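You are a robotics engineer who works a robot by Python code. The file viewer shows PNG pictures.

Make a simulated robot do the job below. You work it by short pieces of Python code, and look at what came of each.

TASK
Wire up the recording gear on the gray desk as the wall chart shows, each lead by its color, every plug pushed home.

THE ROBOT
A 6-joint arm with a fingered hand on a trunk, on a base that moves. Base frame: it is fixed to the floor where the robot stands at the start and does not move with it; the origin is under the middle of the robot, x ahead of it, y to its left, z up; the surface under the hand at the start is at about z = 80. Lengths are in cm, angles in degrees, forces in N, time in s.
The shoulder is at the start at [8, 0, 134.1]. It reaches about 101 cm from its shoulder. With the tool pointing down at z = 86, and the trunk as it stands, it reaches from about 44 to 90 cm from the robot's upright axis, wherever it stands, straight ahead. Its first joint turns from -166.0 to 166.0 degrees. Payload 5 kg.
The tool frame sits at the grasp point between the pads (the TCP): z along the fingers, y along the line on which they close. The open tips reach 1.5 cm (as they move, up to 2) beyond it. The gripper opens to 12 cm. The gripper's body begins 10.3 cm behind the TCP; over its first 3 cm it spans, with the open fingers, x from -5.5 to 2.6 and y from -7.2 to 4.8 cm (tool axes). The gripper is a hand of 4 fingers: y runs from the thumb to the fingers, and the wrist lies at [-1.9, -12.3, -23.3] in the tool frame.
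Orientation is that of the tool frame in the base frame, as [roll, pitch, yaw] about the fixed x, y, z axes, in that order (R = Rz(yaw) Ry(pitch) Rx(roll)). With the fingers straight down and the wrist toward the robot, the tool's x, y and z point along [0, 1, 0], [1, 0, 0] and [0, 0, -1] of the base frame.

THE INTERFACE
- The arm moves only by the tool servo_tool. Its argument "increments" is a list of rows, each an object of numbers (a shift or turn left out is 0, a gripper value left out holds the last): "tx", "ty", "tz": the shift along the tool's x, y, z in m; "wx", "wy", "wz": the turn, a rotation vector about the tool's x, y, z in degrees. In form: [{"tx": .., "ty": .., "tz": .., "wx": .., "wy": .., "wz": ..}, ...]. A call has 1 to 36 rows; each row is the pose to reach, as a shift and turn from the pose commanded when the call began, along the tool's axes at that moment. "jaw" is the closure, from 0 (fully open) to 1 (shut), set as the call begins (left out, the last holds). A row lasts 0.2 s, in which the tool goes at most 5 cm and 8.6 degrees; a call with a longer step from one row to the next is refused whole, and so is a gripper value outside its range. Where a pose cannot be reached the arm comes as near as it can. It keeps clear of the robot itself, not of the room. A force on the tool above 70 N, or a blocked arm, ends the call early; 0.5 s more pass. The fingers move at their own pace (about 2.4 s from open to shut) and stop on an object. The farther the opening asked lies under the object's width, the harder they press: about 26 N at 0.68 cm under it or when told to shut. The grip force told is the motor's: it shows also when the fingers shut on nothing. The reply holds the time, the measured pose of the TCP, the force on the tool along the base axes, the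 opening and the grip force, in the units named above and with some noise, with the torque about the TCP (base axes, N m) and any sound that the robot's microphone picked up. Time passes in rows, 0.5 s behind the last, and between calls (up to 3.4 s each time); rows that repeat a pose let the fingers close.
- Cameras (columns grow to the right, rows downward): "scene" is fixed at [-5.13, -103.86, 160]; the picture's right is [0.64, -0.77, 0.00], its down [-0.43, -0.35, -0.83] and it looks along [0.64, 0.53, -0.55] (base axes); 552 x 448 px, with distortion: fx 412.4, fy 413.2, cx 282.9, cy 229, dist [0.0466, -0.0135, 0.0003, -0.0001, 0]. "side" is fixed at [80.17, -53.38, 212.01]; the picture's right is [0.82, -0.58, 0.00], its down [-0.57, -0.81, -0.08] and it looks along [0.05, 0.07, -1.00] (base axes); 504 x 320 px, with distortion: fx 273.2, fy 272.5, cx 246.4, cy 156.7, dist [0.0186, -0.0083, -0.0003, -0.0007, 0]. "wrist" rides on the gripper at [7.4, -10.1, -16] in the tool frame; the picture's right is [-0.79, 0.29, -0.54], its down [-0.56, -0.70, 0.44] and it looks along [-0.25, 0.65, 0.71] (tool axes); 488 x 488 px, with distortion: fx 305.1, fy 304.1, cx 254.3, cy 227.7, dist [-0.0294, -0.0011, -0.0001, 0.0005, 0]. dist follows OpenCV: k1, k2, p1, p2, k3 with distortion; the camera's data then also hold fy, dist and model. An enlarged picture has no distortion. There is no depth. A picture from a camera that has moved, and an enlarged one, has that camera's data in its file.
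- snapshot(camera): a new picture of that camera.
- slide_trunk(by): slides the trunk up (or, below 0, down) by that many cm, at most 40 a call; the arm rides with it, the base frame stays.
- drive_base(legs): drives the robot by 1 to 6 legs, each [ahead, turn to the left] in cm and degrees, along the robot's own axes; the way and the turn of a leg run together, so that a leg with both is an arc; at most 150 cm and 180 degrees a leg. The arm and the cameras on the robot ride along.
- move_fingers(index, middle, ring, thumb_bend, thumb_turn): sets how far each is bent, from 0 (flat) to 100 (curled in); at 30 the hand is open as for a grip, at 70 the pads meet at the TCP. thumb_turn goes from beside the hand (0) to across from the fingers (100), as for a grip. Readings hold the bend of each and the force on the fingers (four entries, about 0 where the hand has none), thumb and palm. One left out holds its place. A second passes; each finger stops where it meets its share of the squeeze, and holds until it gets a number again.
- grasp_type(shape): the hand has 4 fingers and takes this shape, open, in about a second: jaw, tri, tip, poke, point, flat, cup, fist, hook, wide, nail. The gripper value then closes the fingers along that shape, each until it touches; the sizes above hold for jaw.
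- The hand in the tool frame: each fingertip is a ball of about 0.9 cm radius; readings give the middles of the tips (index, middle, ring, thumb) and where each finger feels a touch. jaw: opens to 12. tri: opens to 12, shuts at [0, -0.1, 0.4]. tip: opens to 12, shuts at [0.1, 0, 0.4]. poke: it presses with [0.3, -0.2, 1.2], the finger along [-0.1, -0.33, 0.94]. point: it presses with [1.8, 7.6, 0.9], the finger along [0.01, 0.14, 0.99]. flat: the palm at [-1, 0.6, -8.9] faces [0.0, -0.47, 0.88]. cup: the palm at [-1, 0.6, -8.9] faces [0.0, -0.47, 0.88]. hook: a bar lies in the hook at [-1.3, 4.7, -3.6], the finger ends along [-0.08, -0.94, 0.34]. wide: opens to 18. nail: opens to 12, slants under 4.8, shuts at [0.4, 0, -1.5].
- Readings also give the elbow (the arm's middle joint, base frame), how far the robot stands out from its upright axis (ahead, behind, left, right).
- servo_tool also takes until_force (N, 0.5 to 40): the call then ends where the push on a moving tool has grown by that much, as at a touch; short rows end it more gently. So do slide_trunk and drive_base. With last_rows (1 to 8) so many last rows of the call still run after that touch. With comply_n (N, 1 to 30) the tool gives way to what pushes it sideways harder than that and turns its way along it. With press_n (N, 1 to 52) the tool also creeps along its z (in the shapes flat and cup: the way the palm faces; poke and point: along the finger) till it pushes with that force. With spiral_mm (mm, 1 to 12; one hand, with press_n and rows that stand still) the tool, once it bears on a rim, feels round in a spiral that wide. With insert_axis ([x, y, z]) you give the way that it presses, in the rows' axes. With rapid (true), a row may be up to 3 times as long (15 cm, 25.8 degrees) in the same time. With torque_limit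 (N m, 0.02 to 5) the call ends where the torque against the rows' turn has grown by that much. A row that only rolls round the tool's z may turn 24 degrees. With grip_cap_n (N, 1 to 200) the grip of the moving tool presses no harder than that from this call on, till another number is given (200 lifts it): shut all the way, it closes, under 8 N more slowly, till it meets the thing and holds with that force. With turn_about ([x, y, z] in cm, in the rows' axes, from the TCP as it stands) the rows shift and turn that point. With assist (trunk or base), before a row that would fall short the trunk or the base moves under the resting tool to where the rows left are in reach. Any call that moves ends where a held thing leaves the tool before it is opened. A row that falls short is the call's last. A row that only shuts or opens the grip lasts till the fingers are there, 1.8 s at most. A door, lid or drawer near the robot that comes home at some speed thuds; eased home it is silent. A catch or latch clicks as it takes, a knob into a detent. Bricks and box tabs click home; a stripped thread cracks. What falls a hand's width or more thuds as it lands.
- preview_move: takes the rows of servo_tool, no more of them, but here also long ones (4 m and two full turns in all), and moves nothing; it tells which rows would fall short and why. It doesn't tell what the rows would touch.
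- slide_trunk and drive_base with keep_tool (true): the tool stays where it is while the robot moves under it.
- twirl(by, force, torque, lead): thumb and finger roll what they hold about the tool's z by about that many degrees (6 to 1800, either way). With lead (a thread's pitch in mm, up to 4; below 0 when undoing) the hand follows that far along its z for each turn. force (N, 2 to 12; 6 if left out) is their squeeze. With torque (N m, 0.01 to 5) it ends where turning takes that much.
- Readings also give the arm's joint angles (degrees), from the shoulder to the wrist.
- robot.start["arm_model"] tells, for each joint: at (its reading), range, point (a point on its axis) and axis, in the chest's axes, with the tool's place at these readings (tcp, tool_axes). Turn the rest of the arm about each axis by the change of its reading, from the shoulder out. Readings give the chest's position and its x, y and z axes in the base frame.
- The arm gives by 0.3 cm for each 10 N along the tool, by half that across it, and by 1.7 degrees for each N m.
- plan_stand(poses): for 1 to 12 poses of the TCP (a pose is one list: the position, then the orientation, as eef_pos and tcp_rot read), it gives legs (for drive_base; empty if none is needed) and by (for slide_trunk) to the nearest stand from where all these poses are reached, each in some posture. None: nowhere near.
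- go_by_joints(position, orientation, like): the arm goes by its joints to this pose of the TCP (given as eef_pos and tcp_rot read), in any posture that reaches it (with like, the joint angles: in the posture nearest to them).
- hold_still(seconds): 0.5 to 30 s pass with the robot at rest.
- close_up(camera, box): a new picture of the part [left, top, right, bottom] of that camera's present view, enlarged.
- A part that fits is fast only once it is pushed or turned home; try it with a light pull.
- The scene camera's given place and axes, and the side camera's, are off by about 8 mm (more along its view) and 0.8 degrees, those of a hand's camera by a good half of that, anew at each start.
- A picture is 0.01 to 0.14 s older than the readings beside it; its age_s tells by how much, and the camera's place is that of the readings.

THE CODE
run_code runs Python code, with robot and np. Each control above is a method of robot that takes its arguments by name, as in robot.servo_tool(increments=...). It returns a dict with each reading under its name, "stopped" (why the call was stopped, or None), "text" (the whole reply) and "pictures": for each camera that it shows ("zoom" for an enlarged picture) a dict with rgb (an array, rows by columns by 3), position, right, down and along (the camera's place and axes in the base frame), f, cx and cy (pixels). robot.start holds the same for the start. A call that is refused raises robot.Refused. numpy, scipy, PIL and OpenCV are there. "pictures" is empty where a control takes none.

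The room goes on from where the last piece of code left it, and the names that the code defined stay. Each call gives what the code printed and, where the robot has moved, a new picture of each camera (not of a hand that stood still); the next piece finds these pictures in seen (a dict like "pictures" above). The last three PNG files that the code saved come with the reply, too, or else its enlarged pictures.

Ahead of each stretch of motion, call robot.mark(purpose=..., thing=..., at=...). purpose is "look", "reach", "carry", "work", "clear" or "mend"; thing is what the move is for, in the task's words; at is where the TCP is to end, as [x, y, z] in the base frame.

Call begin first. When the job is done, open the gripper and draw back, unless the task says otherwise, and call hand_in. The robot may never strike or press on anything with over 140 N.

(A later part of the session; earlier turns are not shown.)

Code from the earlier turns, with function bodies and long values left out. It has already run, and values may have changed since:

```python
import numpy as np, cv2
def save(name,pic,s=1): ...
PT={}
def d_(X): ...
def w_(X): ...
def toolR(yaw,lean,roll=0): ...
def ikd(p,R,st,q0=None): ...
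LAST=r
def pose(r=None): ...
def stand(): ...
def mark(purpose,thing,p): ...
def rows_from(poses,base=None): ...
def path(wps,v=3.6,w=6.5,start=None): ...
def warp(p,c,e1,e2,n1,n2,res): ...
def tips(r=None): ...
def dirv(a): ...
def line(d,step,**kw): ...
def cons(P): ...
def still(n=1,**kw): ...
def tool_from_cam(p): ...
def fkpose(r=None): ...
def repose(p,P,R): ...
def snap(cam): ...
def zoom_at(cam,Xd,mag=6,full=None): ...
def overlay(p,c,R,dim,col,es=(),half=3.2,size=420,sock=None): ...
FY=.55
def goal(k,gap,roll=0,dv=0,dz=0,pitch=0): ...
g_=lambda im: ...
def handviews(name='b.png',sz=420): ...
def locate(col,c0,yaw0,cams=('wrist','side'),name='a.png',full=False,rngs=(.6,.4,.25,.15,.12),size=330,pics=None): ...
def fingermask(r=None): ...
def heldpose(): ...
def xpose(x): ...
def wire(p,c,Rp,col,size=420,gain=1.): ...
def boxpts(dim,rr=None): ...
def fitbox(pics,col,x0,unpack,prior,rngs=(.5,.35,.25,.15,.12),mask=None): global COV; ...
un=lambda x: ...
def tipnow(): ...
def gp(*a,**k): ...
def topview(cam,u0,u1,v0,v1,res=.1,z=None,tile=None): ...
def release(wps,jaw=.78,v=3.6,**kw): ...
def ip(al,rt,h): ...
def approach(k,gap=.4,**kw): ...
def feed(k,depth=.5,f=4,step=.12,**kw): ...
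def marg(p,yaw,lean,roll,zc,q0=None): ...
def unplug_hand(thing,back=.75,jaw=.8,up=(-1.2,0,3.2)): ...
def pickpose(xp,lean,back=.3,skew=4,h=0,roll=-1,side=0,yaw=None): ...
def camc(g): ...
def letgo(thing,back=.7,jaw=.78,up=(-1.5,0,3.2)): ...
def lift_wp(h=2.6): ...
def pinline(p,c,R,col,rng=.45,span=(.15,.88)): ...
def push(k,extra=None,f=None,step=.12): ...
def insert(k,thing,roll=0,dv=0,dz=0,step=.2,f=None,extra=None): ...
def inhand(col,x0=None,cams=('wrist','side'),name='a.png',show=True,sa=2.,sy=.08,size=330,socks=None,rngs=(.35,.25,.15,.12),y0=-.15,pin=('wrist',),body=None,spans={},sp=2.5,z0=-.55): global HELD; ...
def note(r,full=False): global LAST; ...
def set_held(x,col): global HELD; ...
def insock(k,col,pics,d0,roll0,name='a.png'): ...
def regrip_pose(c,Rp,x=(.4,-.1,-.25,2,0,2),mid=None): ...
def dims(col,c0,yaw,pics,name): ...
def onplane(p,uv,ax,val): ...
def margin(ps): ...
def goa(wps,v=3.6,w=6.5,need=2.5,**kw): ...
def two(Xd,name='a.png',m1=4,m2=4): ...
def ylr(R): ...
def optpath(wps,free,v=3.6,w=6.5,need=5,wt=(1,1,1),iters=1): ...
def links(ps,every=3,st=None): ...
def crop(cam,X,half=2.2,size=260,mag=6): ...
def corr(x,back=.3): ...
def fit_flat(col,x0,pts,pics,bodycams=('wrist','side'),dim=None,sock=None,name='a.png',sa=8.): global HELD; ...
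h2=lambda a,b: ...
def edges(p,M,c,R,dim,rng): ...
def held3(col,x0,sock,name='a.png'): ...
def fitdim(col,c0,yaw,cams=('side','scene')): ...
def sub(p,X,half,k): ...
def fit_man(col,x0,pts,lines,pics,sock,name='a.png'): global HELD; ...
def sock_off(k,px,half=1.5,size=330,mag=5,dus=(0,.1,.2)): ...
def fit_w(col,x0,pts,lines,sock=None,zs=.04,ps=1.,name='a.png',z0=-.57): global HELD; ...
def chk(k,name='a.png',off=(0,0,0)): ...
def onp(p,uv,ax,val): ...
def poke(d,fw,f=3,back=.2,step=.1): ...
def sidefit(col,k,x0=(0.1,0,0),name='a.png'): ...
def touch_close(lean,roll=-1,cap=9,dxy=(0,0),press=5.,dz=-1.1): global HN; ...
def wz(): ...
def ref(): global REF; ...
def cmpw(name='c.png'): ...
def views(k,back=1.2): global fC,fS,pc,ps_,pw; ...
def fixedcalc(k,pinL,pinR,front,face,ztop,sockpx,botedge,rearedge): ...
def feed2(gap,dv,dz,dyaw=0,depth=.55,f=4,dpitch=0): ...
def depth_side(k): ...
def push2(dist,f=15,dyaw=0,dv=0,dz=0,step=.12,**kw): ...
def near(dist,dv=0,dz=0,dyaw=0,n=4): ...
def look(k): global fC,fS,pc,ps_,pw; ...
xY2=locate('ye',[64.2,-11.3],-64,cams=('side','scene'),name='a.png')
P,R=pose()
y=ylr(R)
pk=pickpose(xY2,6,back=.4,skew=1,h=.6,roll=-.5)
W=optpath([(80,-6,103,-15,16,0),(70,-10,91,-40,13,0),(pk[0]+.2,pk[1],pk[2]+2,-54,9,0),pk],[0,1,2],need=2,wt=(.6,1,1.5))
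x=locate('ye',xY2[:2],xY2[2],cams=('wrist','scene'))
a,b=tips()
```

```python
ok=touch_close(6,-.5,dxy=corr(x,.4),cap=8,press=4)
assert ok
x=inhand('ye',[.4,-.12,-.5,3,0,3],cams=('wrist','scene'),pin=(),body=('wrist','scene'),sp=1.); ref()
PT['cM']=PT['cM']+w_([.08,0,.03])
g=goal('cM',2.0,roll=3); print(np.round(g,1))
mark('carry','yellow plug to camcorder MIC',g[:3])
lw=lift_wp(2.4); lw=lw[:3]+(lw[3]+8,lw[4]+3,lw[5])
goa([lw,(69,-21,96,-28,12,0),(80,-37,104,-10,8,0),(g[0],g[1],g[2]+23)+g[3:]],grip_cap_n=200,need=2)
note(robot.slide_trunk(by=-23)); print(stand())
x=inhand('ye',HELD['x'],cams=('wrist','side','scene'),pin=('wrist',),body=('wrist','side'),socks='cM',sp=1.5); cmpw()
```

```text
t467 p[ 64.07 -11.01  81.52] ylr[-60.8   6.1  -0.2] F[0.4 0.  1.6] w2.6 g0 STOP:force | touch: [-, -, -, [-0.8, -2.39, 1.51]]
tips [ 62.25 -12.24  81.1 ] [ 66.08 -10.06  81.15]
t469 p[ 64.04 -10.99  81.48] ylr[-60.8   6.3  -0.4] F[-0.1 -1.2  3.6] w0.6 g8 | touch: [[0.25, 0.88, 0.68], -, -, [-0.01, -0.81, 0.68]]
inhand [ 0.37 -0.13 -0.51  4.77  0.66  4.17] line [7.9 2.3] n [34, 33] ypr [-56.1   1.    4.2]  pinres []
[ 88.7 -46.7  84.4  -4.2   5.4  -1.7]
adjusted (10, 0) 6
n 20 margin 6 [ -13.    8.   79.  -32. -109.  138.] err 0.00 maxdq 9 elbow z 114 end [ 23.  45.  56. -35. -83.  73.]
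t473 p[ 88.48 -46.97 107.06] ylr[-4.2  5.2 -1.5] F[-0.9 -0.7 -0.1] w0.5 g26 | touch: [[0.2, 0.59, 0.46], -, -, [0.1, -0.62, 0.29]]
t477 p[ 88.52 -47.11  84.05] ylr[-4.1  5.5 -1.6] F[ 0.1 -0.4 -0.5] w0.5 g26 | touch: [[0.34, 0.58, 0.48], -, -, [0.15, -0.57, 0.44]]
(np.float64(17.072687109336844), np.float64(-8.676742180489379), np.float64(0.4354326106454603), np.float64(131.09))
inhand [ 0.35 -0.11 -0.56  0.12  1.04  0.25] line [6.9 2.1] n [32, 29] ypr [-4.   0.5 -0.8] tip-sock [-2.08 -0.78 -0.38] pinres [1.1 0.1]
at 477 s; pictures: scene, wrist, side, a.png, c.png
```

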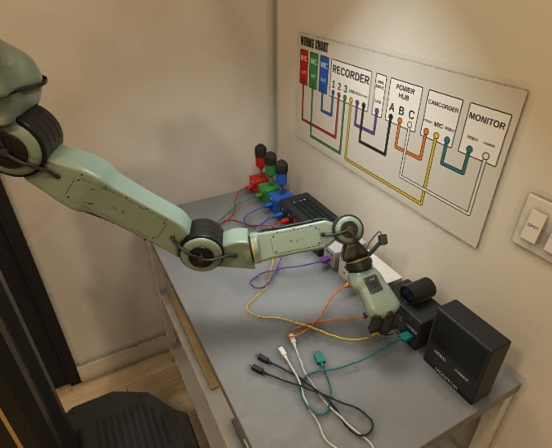

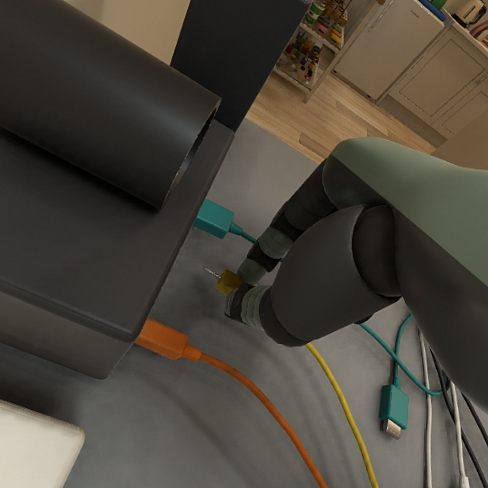

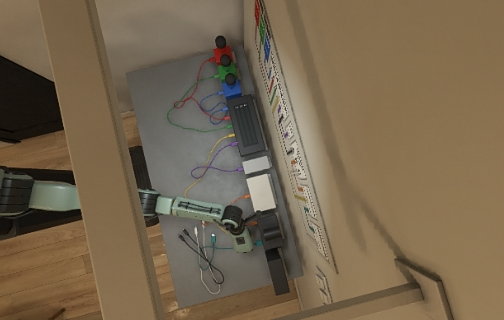

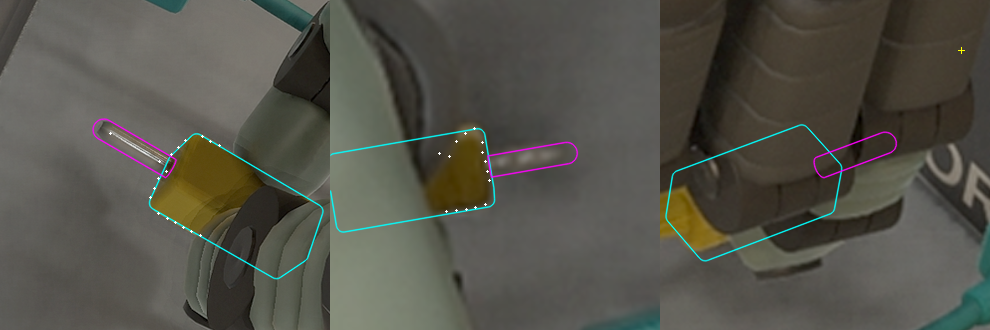

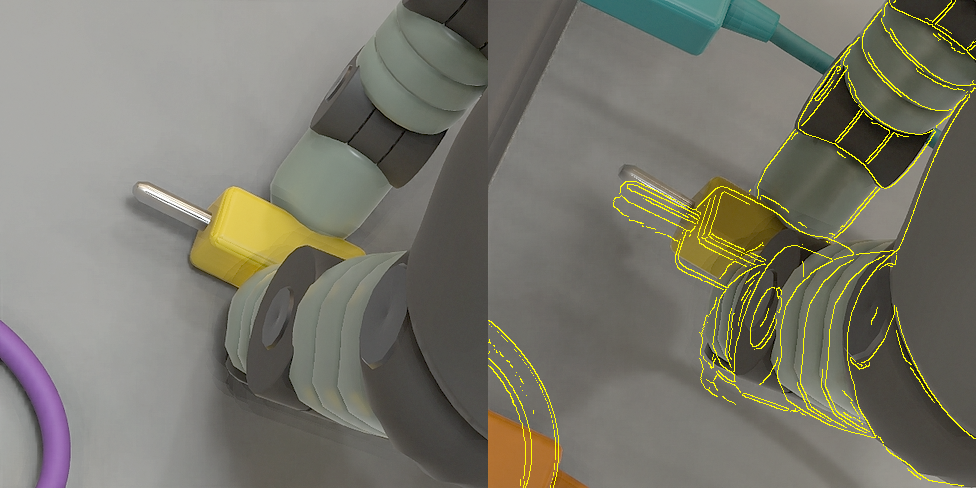

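```python
mark('work','yellow plug into camcorder MIC',goal('cM',-1.5)[:3])
r=note(robot.servo_tool(increments=rows_from([gp('cM',q,roll=0) for q in (1.7,1.2,.8,.5,.45)])))
look('cM')
```

```text
t478 p[ 90.06 -46.5   84.6 ] ylr[-0.3  4.8 -0.8] F[-0.2  0.   0.3] w0.5 g26 | touch: [[0.27, 0.6, 0.39], -, -, [0.17, -0.69, 0.39]]
tip-sock [-0.54  0.08  0.12]
at 479 s; pictures: scene, wrist, side, a.png
```

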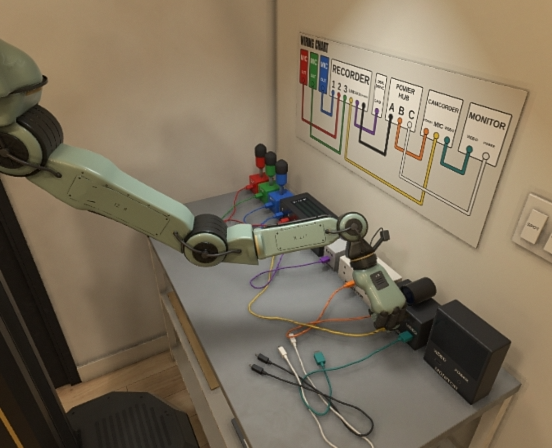

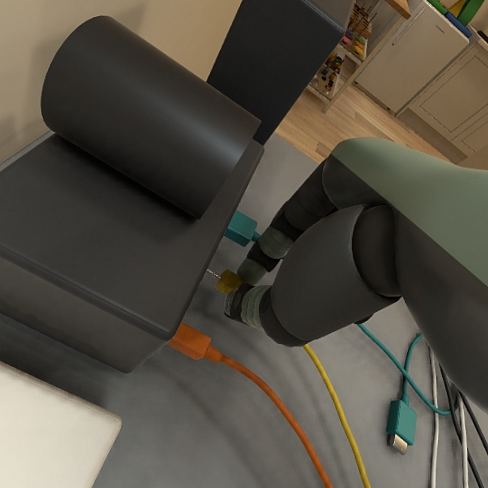

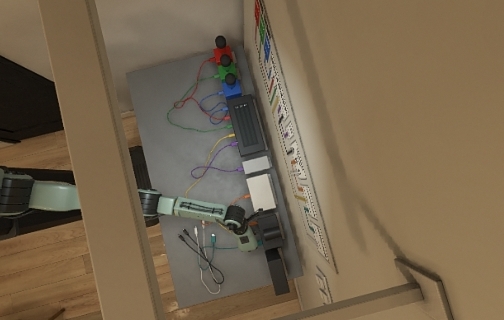

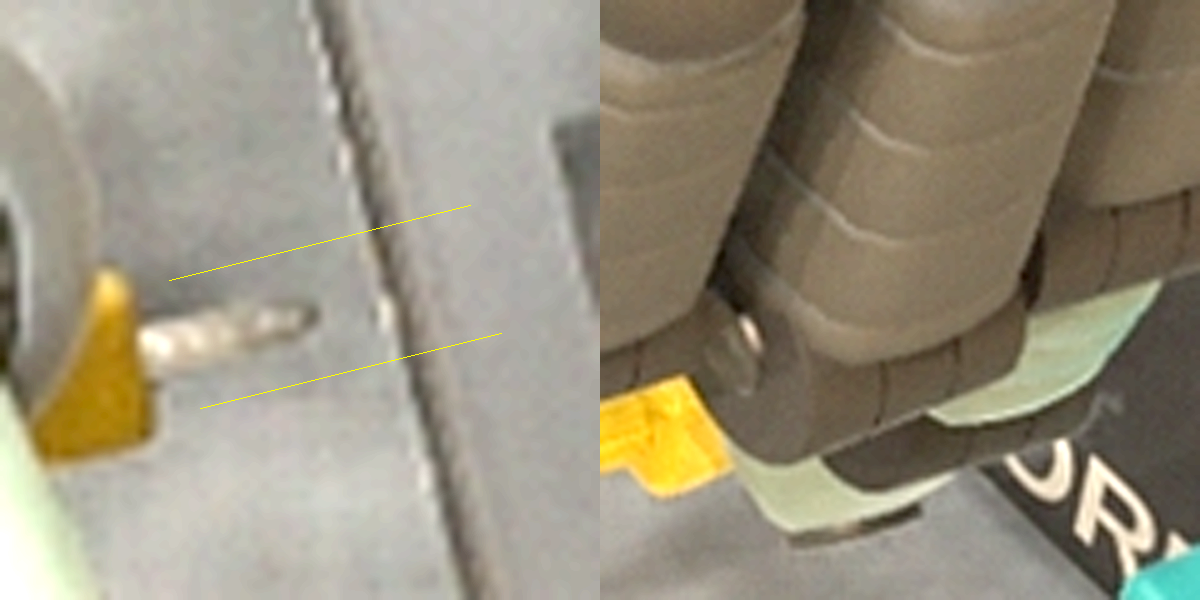

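```python
r=feed2(.54,-.02,-.07,depth=.6,f=4.5); d=(tipnow()-d_(PT['cM']))@dirv(FY); print('depth',round(d,2))
if d>.35: r=push2(1.5-d+.6,f=12,step=.14)
look('cM')
```

```text
t481 p[ 91.04 -46.58  84.4 ] ylr[ 0.2  4.8 -0.7] F[-2.3 -0.2  0.3] w0.5 g26 | touch: [[0.22, 0.73, 0.46], -, -, [-0.02, -0.4, 0.32]]
depth 0.45
t483 p[ 92.13 -46.66  84.47] ylr[ 0.1  4.6 -0.7] F[-10.   -1.4   1.2] w0.5 g26 | touch: [[0.23, 0.75, 0.6], -, -, [0.04, -0.51, 0.24]] | heard: snap
tip-sock [ 1.53 -0.06 -0.02]
at 483 s; pictures: scene, wrist, side, a.png
```

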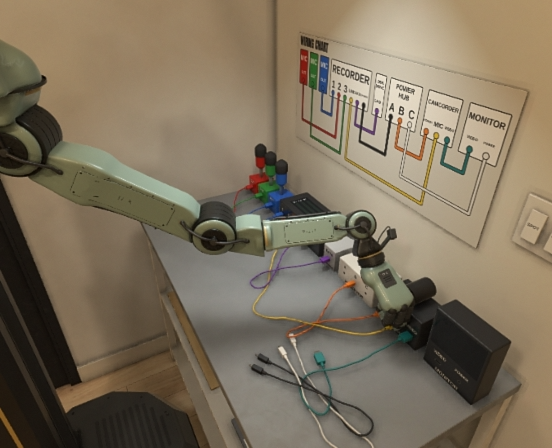

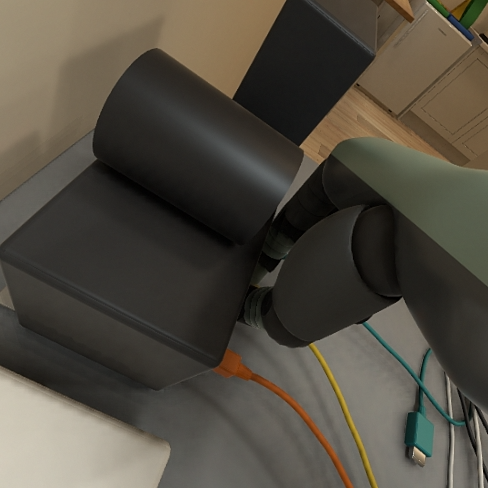

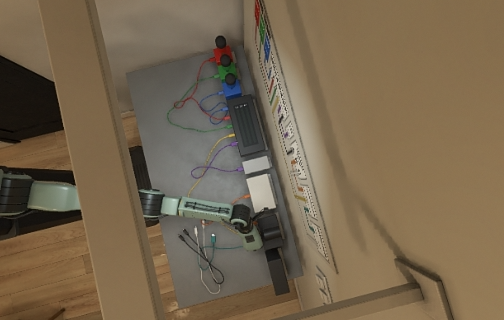

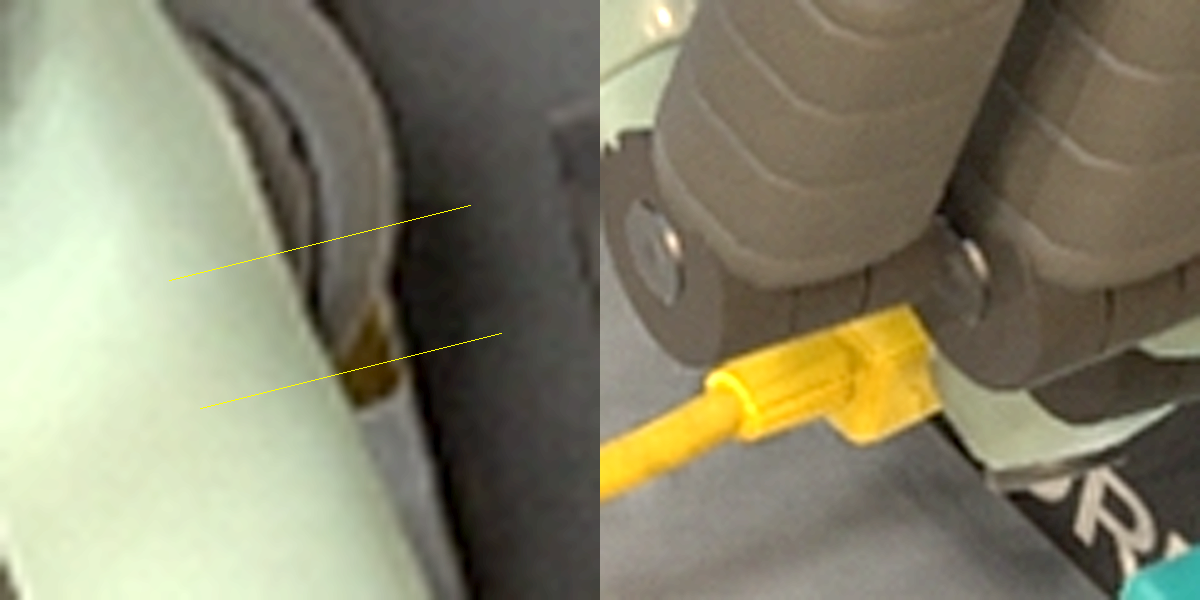

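```python
def mg(p,y,l,r,s):
    b=ikd(p,toolR(y,l,r),s)
    if b is None: return '--'
    q=b[0]; return '%d(%d,%d)'%(min(b[1],99),q[2],q[4])
for bv in (-21,-24,-27):
    for zc in (122,126,130,134):
        s=(17,bv,0,zc)
        print(bv,zc,'oP',mg([92.8,-66.3,84.3],-4,6,-1,s),mg([92.8,-66.3,84.3],-8,6,-1,s),'oV',mg([92.8,-60.3,84.3],-4,6,-2,s),'rP',mg([89,-8.2,84.3],-3,5,-1,s),'hA',mg([89,-24.2,84.3],-3,5,-1,s),'hC',mg([89,-34.3,84.3],-3,5,-1,s),'T2',mg([72,-45,81.5],74,5,0,s),'K2',mg([57.5,-41,81.5],122,5,0,s),'W2',mg([65,-39.5,81.5],84,5,0,s))
print(LAST['stands out'],LAST['robot x, y, heading'])
```

```text
-21 122 oP 33(35,-77) 27(29,-77) oV 28(49,-86) rP -4(63,-119) hA 0(77,-115) hC 4(79,-110) T2 15(118,-99) K2 -9(124,-124) W2 9(130,-105)
-21 126 oP 24(26,-71) 9(11,-67) oV 33(45,-81) rP 0(60,-115) hA 3(74,-111) hC 8(76,-106) T2 22(114,-92) K2 -4(120,-119) W2 16(126,-98)
-21 130 oP -- -- oV 36(38,-75) rP 4(55,-110) hA 7(70,-107) hC 12(72,-102) T2 28(110,-86) K2 0(116,-114) W2 23(122,-91)
-21 134 oP -- -- oV 24(26,-68) rP 9(49,-105) hA 11(65,-103) hC 16(67,-98) T2 34(106,-80) K2 5(112,-109) W2 28(118,-85)
-24 122 oP 32(43,-82) 31(39,-83) oV 25(54,-89) rP -4(59,-119) hA -1(75,-116) hC 2(79,-112) T2 15(121,-99) K2 -8(127,-123) W2 9(133,-105)
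-24 126 oP 35(37,-77) 30(32,-77) oV 30(50,-84) rP 0(55,-114) hA 2(72,-112) hC 6(76,-108) T2 22(117,-92) K2 -3(124,-118) W2 17(129,-97)
-24 130 oP 26(28,-70) 14(16,-68) oV 35(44,-79) rP 4(50,-110) hA 6(68,-108) hC 10(72,-104) T2 28(113,-86) K2 1(120,-113) W2 21(125,-90)
-24 134 oP -- -- oV 33(35,-73) rP 10(43,-104) hA 10(63,-104) hC 15(67,-99) T2 35(109,-79) K2 6(115,-108) W2 26(120,-84)
-27 122 oP 28(49,-86) 27(45,-87) oV 22(58,-92) rP -3(54,-118) hA -2(73,-117) hC 1(78,-113) T2 15(123,-99) K2 -7(131,-122) W2 10(135,-104)
-27 126 oP 33(44,-81) 32(40,-82) oV 26(54,-88) rP 0(49,-114) hA 1(70,-113) hC 4(75,-110) T2 22(120,-92) K2 -2(127,-117) W2 15(131,-97)
-27 130 oP 35(37,-76) 30(32,-76) oV 31(48,-83) rP 5(44,-109) hA 5(66,-109) hC 9(71,-105) T2 28(116,-86) K2 3(123,-111) W2 19(127,-89)
-27 134 oP 23(25,-68) -- oV 37(41,-77) rP 12(35,-102) hA 9(61,-105) hC 13(67,-101) T2 35(111,-79) K2 8(118,-106) W2 24(122,-82)
[82.7, 29.6, 33.8, 43.7] [12.37, -14.03, -20.4]
at 483 s; pictures: none, as the robot has not moved
```

```python
p=snap('side'); save('a.png',g_(p['rgb']),2)
p['cam']='side'
im=g_(warp(p,[-10,-30,0],[0,-1,0],[-1,0,0],500,400,.5))
def pt(u,v): return (int(250+(-30-v)/.5),int(200+(-10-u)/.5))
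for c in [(17,-8.7),(-8,-17.8),(17,-27)]: cv2.circle(im,pt(*c),int(35/.5),(255,255,0),1)
save('b.png',im,2)
```

```text
at 483 s; pictures: a.png, b.png
```

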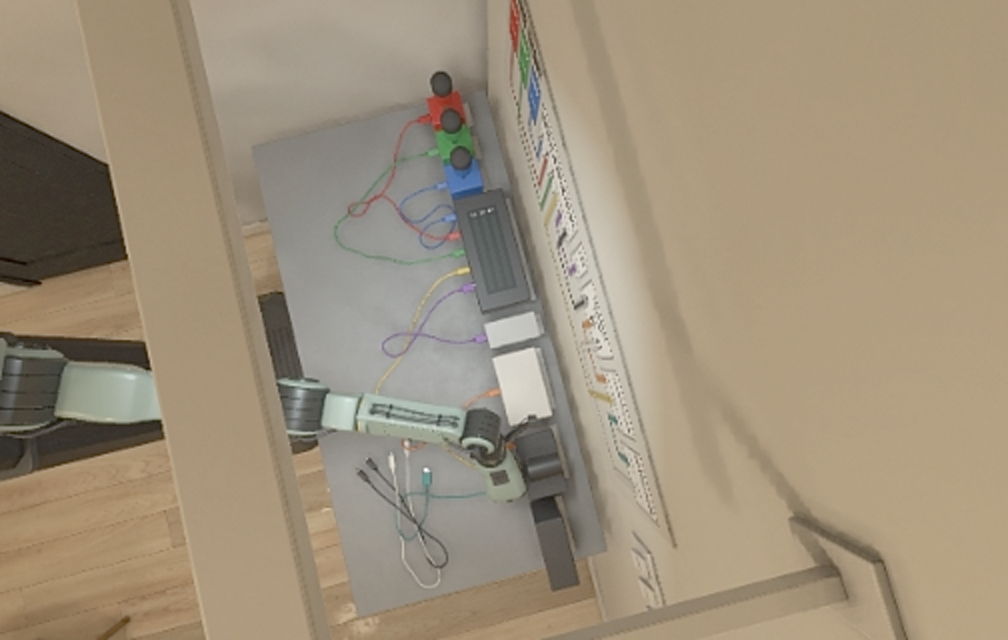

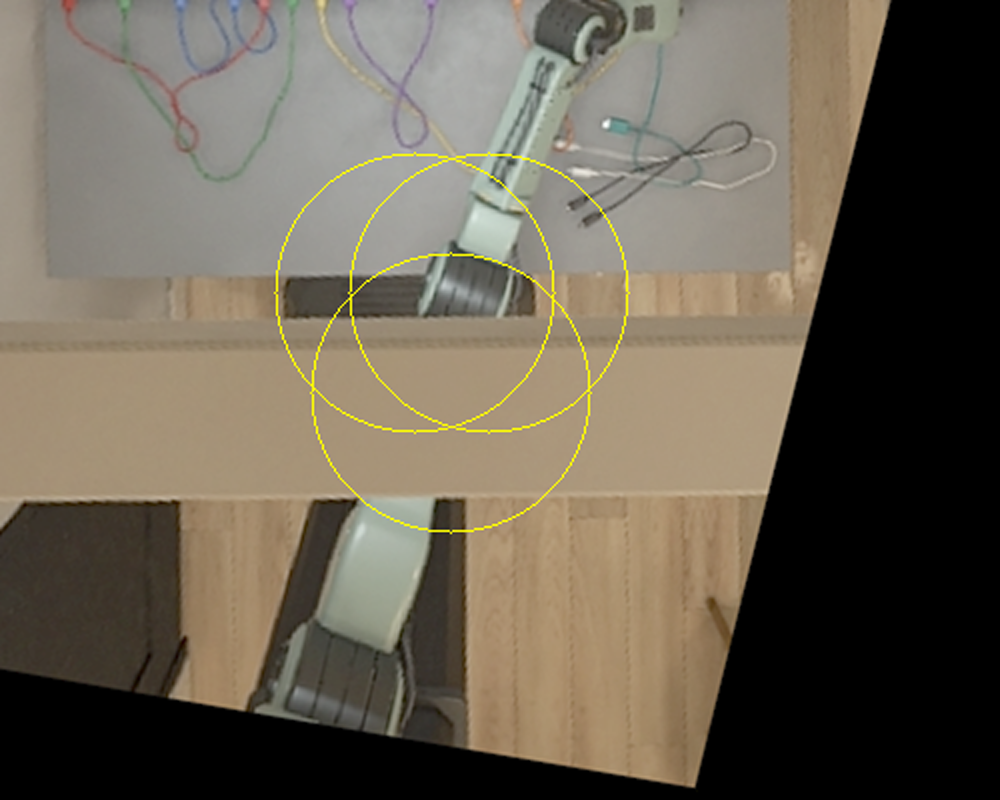

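```python
letgo('yellow plug in the camcorder',back=.6,jaw=.8,up=(-2.5,0,3.2))
mark('reach','teal plug',(72,-45,82))
goa([(83,-39,95,22,8,0),(72,-27,99,55,8,0)])
links(path([tuple(pose()[0]+[0,0,.1])+tuple(ylr(pose()[1]))]),5)
r=note(robot.drive_base(legs=[[-27.3,40],[0,-80],[27.0,39.6]])); print(stand())
```

```text
t484 p[ 92.07 -46.61  84.4 ] ylr[ 0.3  4.8 -0.7] F[-1.  -2.8 -0.3] w0.5 g26 | touch: [[0.23, 0.7, 0.51], -, -, [0.16, -0.42, 0.41]]
n 6 margin 30 [ 23.  46.  59. -33. -85.  66.] err 0.00 maxdq 5 elbow z 105 end [ 23.  46.  59. -33. -85.  66.]
t486 p[ 89.45 -46.57  87.66] ylr[ 0.3  4.9 -0.6] F[ 0.6 -0.5  0.3] w2.4 g0
n 11 margin 2 [  25.   20.  131.    0. -113.   13.] err 0.01 maxdq 11 elbow z 94 end [  25.   20.  131.    0. -113.   13.]
t489 p[ 72.3  -26.92  98.85] ylr[54.9  7.9 -0.1] F[ 0.6  0.  -0.5] w2.4 g0
0 [ 72. -27.  99.] [55.  8. -0.] [  25.   20.  131.   -0. -113.   13.] elb [ 41. -16.  94.] wr [ 59. -24. 122.] cam [ 67. -17. 116.]
1 [ 72. -27.  99.] [55.  8. -0.] [  25.   20.  131.   -0. -113.   13.] elb [ 41. -16.  94.] wr [ 59. -24. 122.] cam [ 67. -17. 116.]
t498 p[ 72.01 -44.02  98.86] ylr[56.  8. -0.] F[0.6 0.4 0.5] w2.4 g0
(np.float64(16.37148585000687), np.float64(-26.897796397902653), np.float64(1.6117247488583772), np.float64(131.07))
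at 498 s; pictures: scene, wrist, side
```

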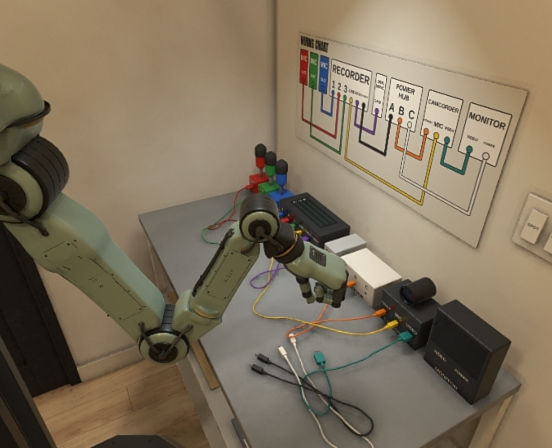

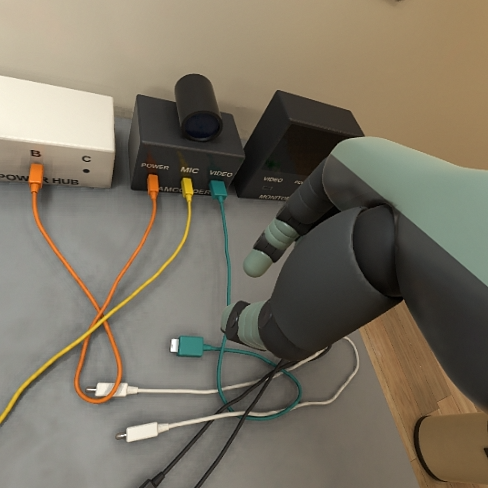

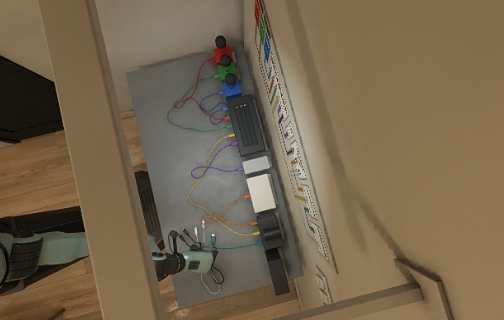

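```python
xT2=locate('te',[71.9,-45.2],77,cams=('scene','side'),name='a.png')
xw=locate('te',xT2[:2],xT2[2],cams=('wrist',),name='c.png')
save('b.png',np.hstack([crop('wrist',d_(PT[k]),1.5,330,6) for k in ('hC','oV')]))
```

```text
te [ 72.   -45.17  78.35] [101, 97]
te [ 72.05 -45.1   77.59] [104]
at 498 s; pictures: a.png, c.png, b.png
```

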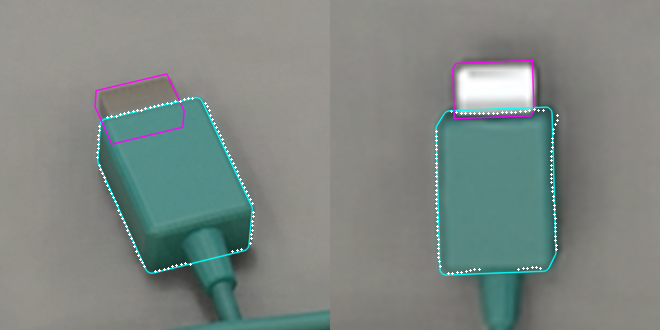

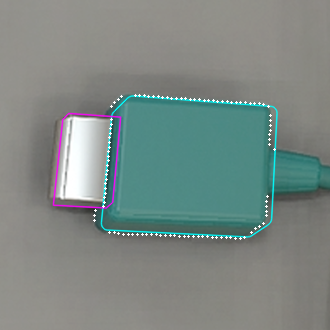

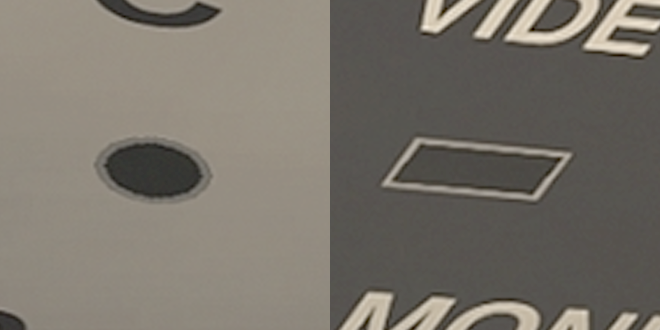

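```python
pk=pickpose(xT2,9,back=.62,skew=3.5,h=.6,roll=-.5)
goa([(72,-45,90,68,9,0),(pk[0],pk[1],pk[2]+2)+pk[3:],pk],jaw=.745)
x=locate('te',xT2[:2],xT2[2],cams=('wrist','scene'))
a,b=tips(); print(a.round(2),b.round(2),np.round(corr(x,.62),2),np.round(corr(xT2,.62),2))
```

```text
n 7 margin 4 [  25.   19.  130.    1. -111.   12.] err 0.00 maxdq 7 elbow z 91 end [ 34.   7. 113.  17. -85. -10.]
t500 p[ 71.87 -46.08  81.99] ylr[74.8  8.9 -0.5] F[0.2 0.2 0.2] w2.9 g0
te [ 72.27 -45.09  78.61] [89, 44]
[ 74.18 -46.53  81.54] [ 69.44 -45.38  81.62] [0.33 0.26] [0.06 0.18]
at 500 s; pictures: scene, wrist, side, a.png
```

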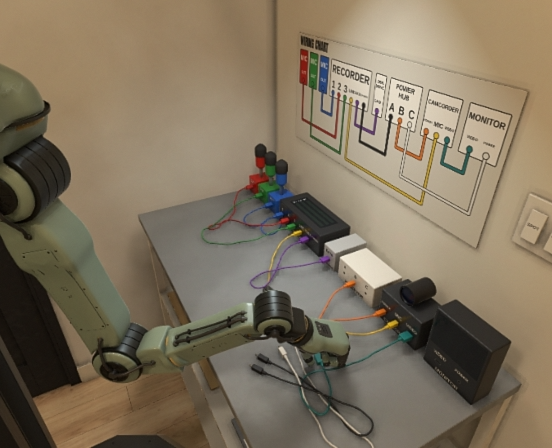

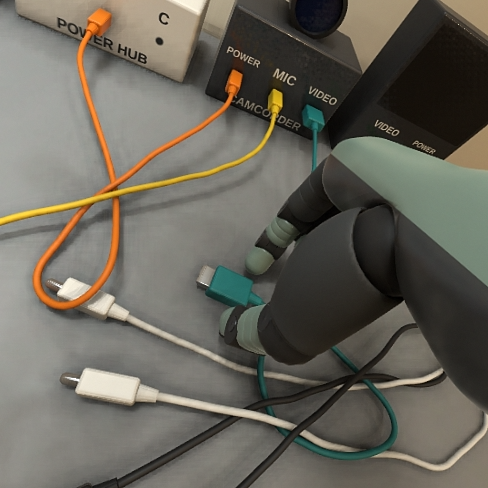

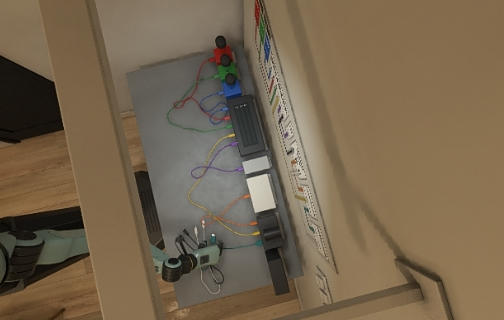

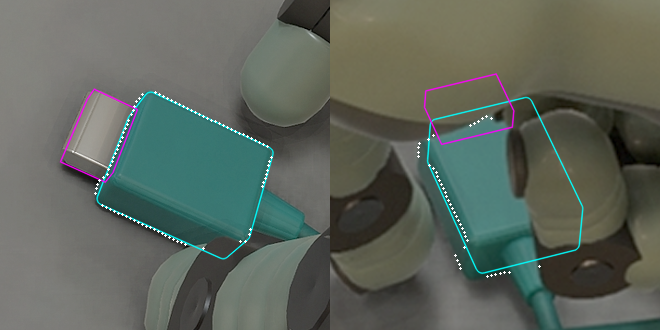

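```python
ok=touch_close(9,-.5,dxy=(.25,.25),cap=9,press=5.5)
assert ok
x=inhand('te',[.62,-.12,-.55,3,0,2],cams=('wrist','scene'),pin=(),body=('wrist',),sp=.7); ref(); print(LAST['finger forces'])
```

```text
t501 p[ 71.95 -45.9   81.52] ylr[74.8  8.9 -0.5] F[ 0.2 -0.3 -0.6] w2.9 g0 STOP:force | touch: [-, -, -, [-0.65, -2.82, 1.46]]
tips [ 74.27 -46.35  81.07] [ 69.52 -45.2   81.15]
t504 p[ 71.9  -45.86  81.47] ylr[74.8  8.9 -0.5] F[-0.3  0.6  5.1] w1.6 g9 | touch: [[0.26, 1.08, 0.54], -, -, [-0.13, -1.35, 0.71]]
inhand [ 0.62 -0.07 -0.54  4.1  -0.61  0.9 ] line [2.9 1.6] n [60] ypr [78.9 -0.7  0.9]  pinres []
[8.1, 0.0, 0.0, 0.0, 12.2, 0.0]
at 504 s; pictures: scene, wrist, side, a.png
```

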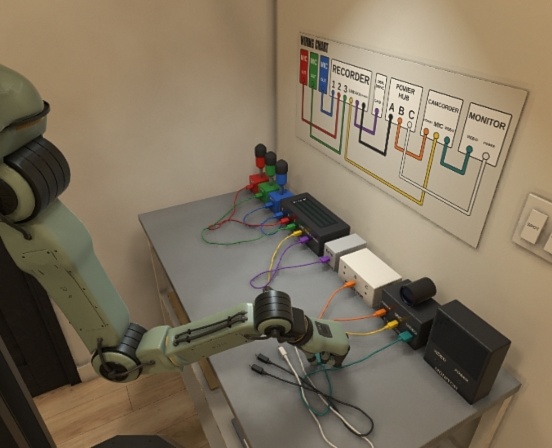

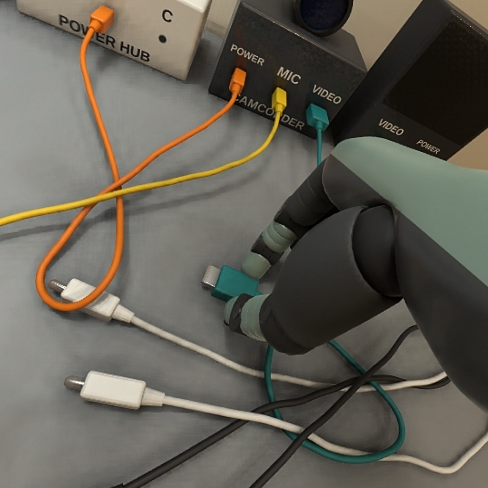

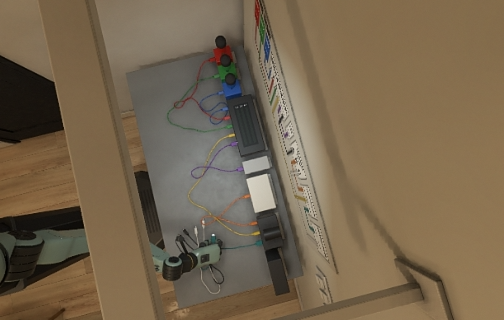

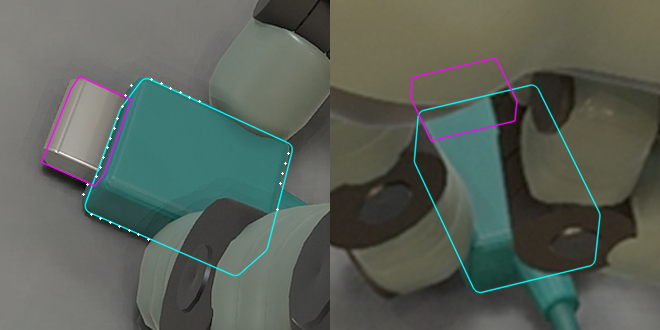

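```python
set_held([.62,-.1,-.55,3.5,0,1.5],'te')
g=goal('oV',2.2,roll=0); print(np.round(g,1))
mark('carry','teal plug to monitor VIDEO',g[:3])
goa([(72.3,-45.3,83.5,72,14,-.5),(75.5,-44.8,87,52,22,0),(81,-47.5,89,22,22,0),(85.5,-54,88.5,-8,18,0),(g[0]-1.2,g[1]+.6,g[2]+1,-8,11,g[5]),g],v=2.6,hold=1)
print(LAST['finger forces']); views('oV'); cmpw('b.png'); save('c.png',topview('scene',52,96,-72,-28,res=.055))
```

```text
[ 88.9 -60.1  84.4  -3.    9.1  -2. ]
n 21 margin 20 [ 15.  29.  90. -35. -95.  79.] err 0.01 maxdq 8 elbow z 91 end [ 20.  40.  64. -35. -84.  75.]
t508 p[ 89.   -60.14  84.32] ylr[-3.2  9.2 -1.7] F[-0.9 -0.1 -0.3] w1.6 g8 | touch: [[0.13, 1.1, 0.46], -, -, [0.12, -0.95, 0.39]]
[7.9, 0.0, 0.1, 0.0, 8.0, 0.0]
tip-sock [-2.09 -0.04 -0.1 ]
at 509 s; pictures: scene, wrist, side, a.png, b.png, c.png
```

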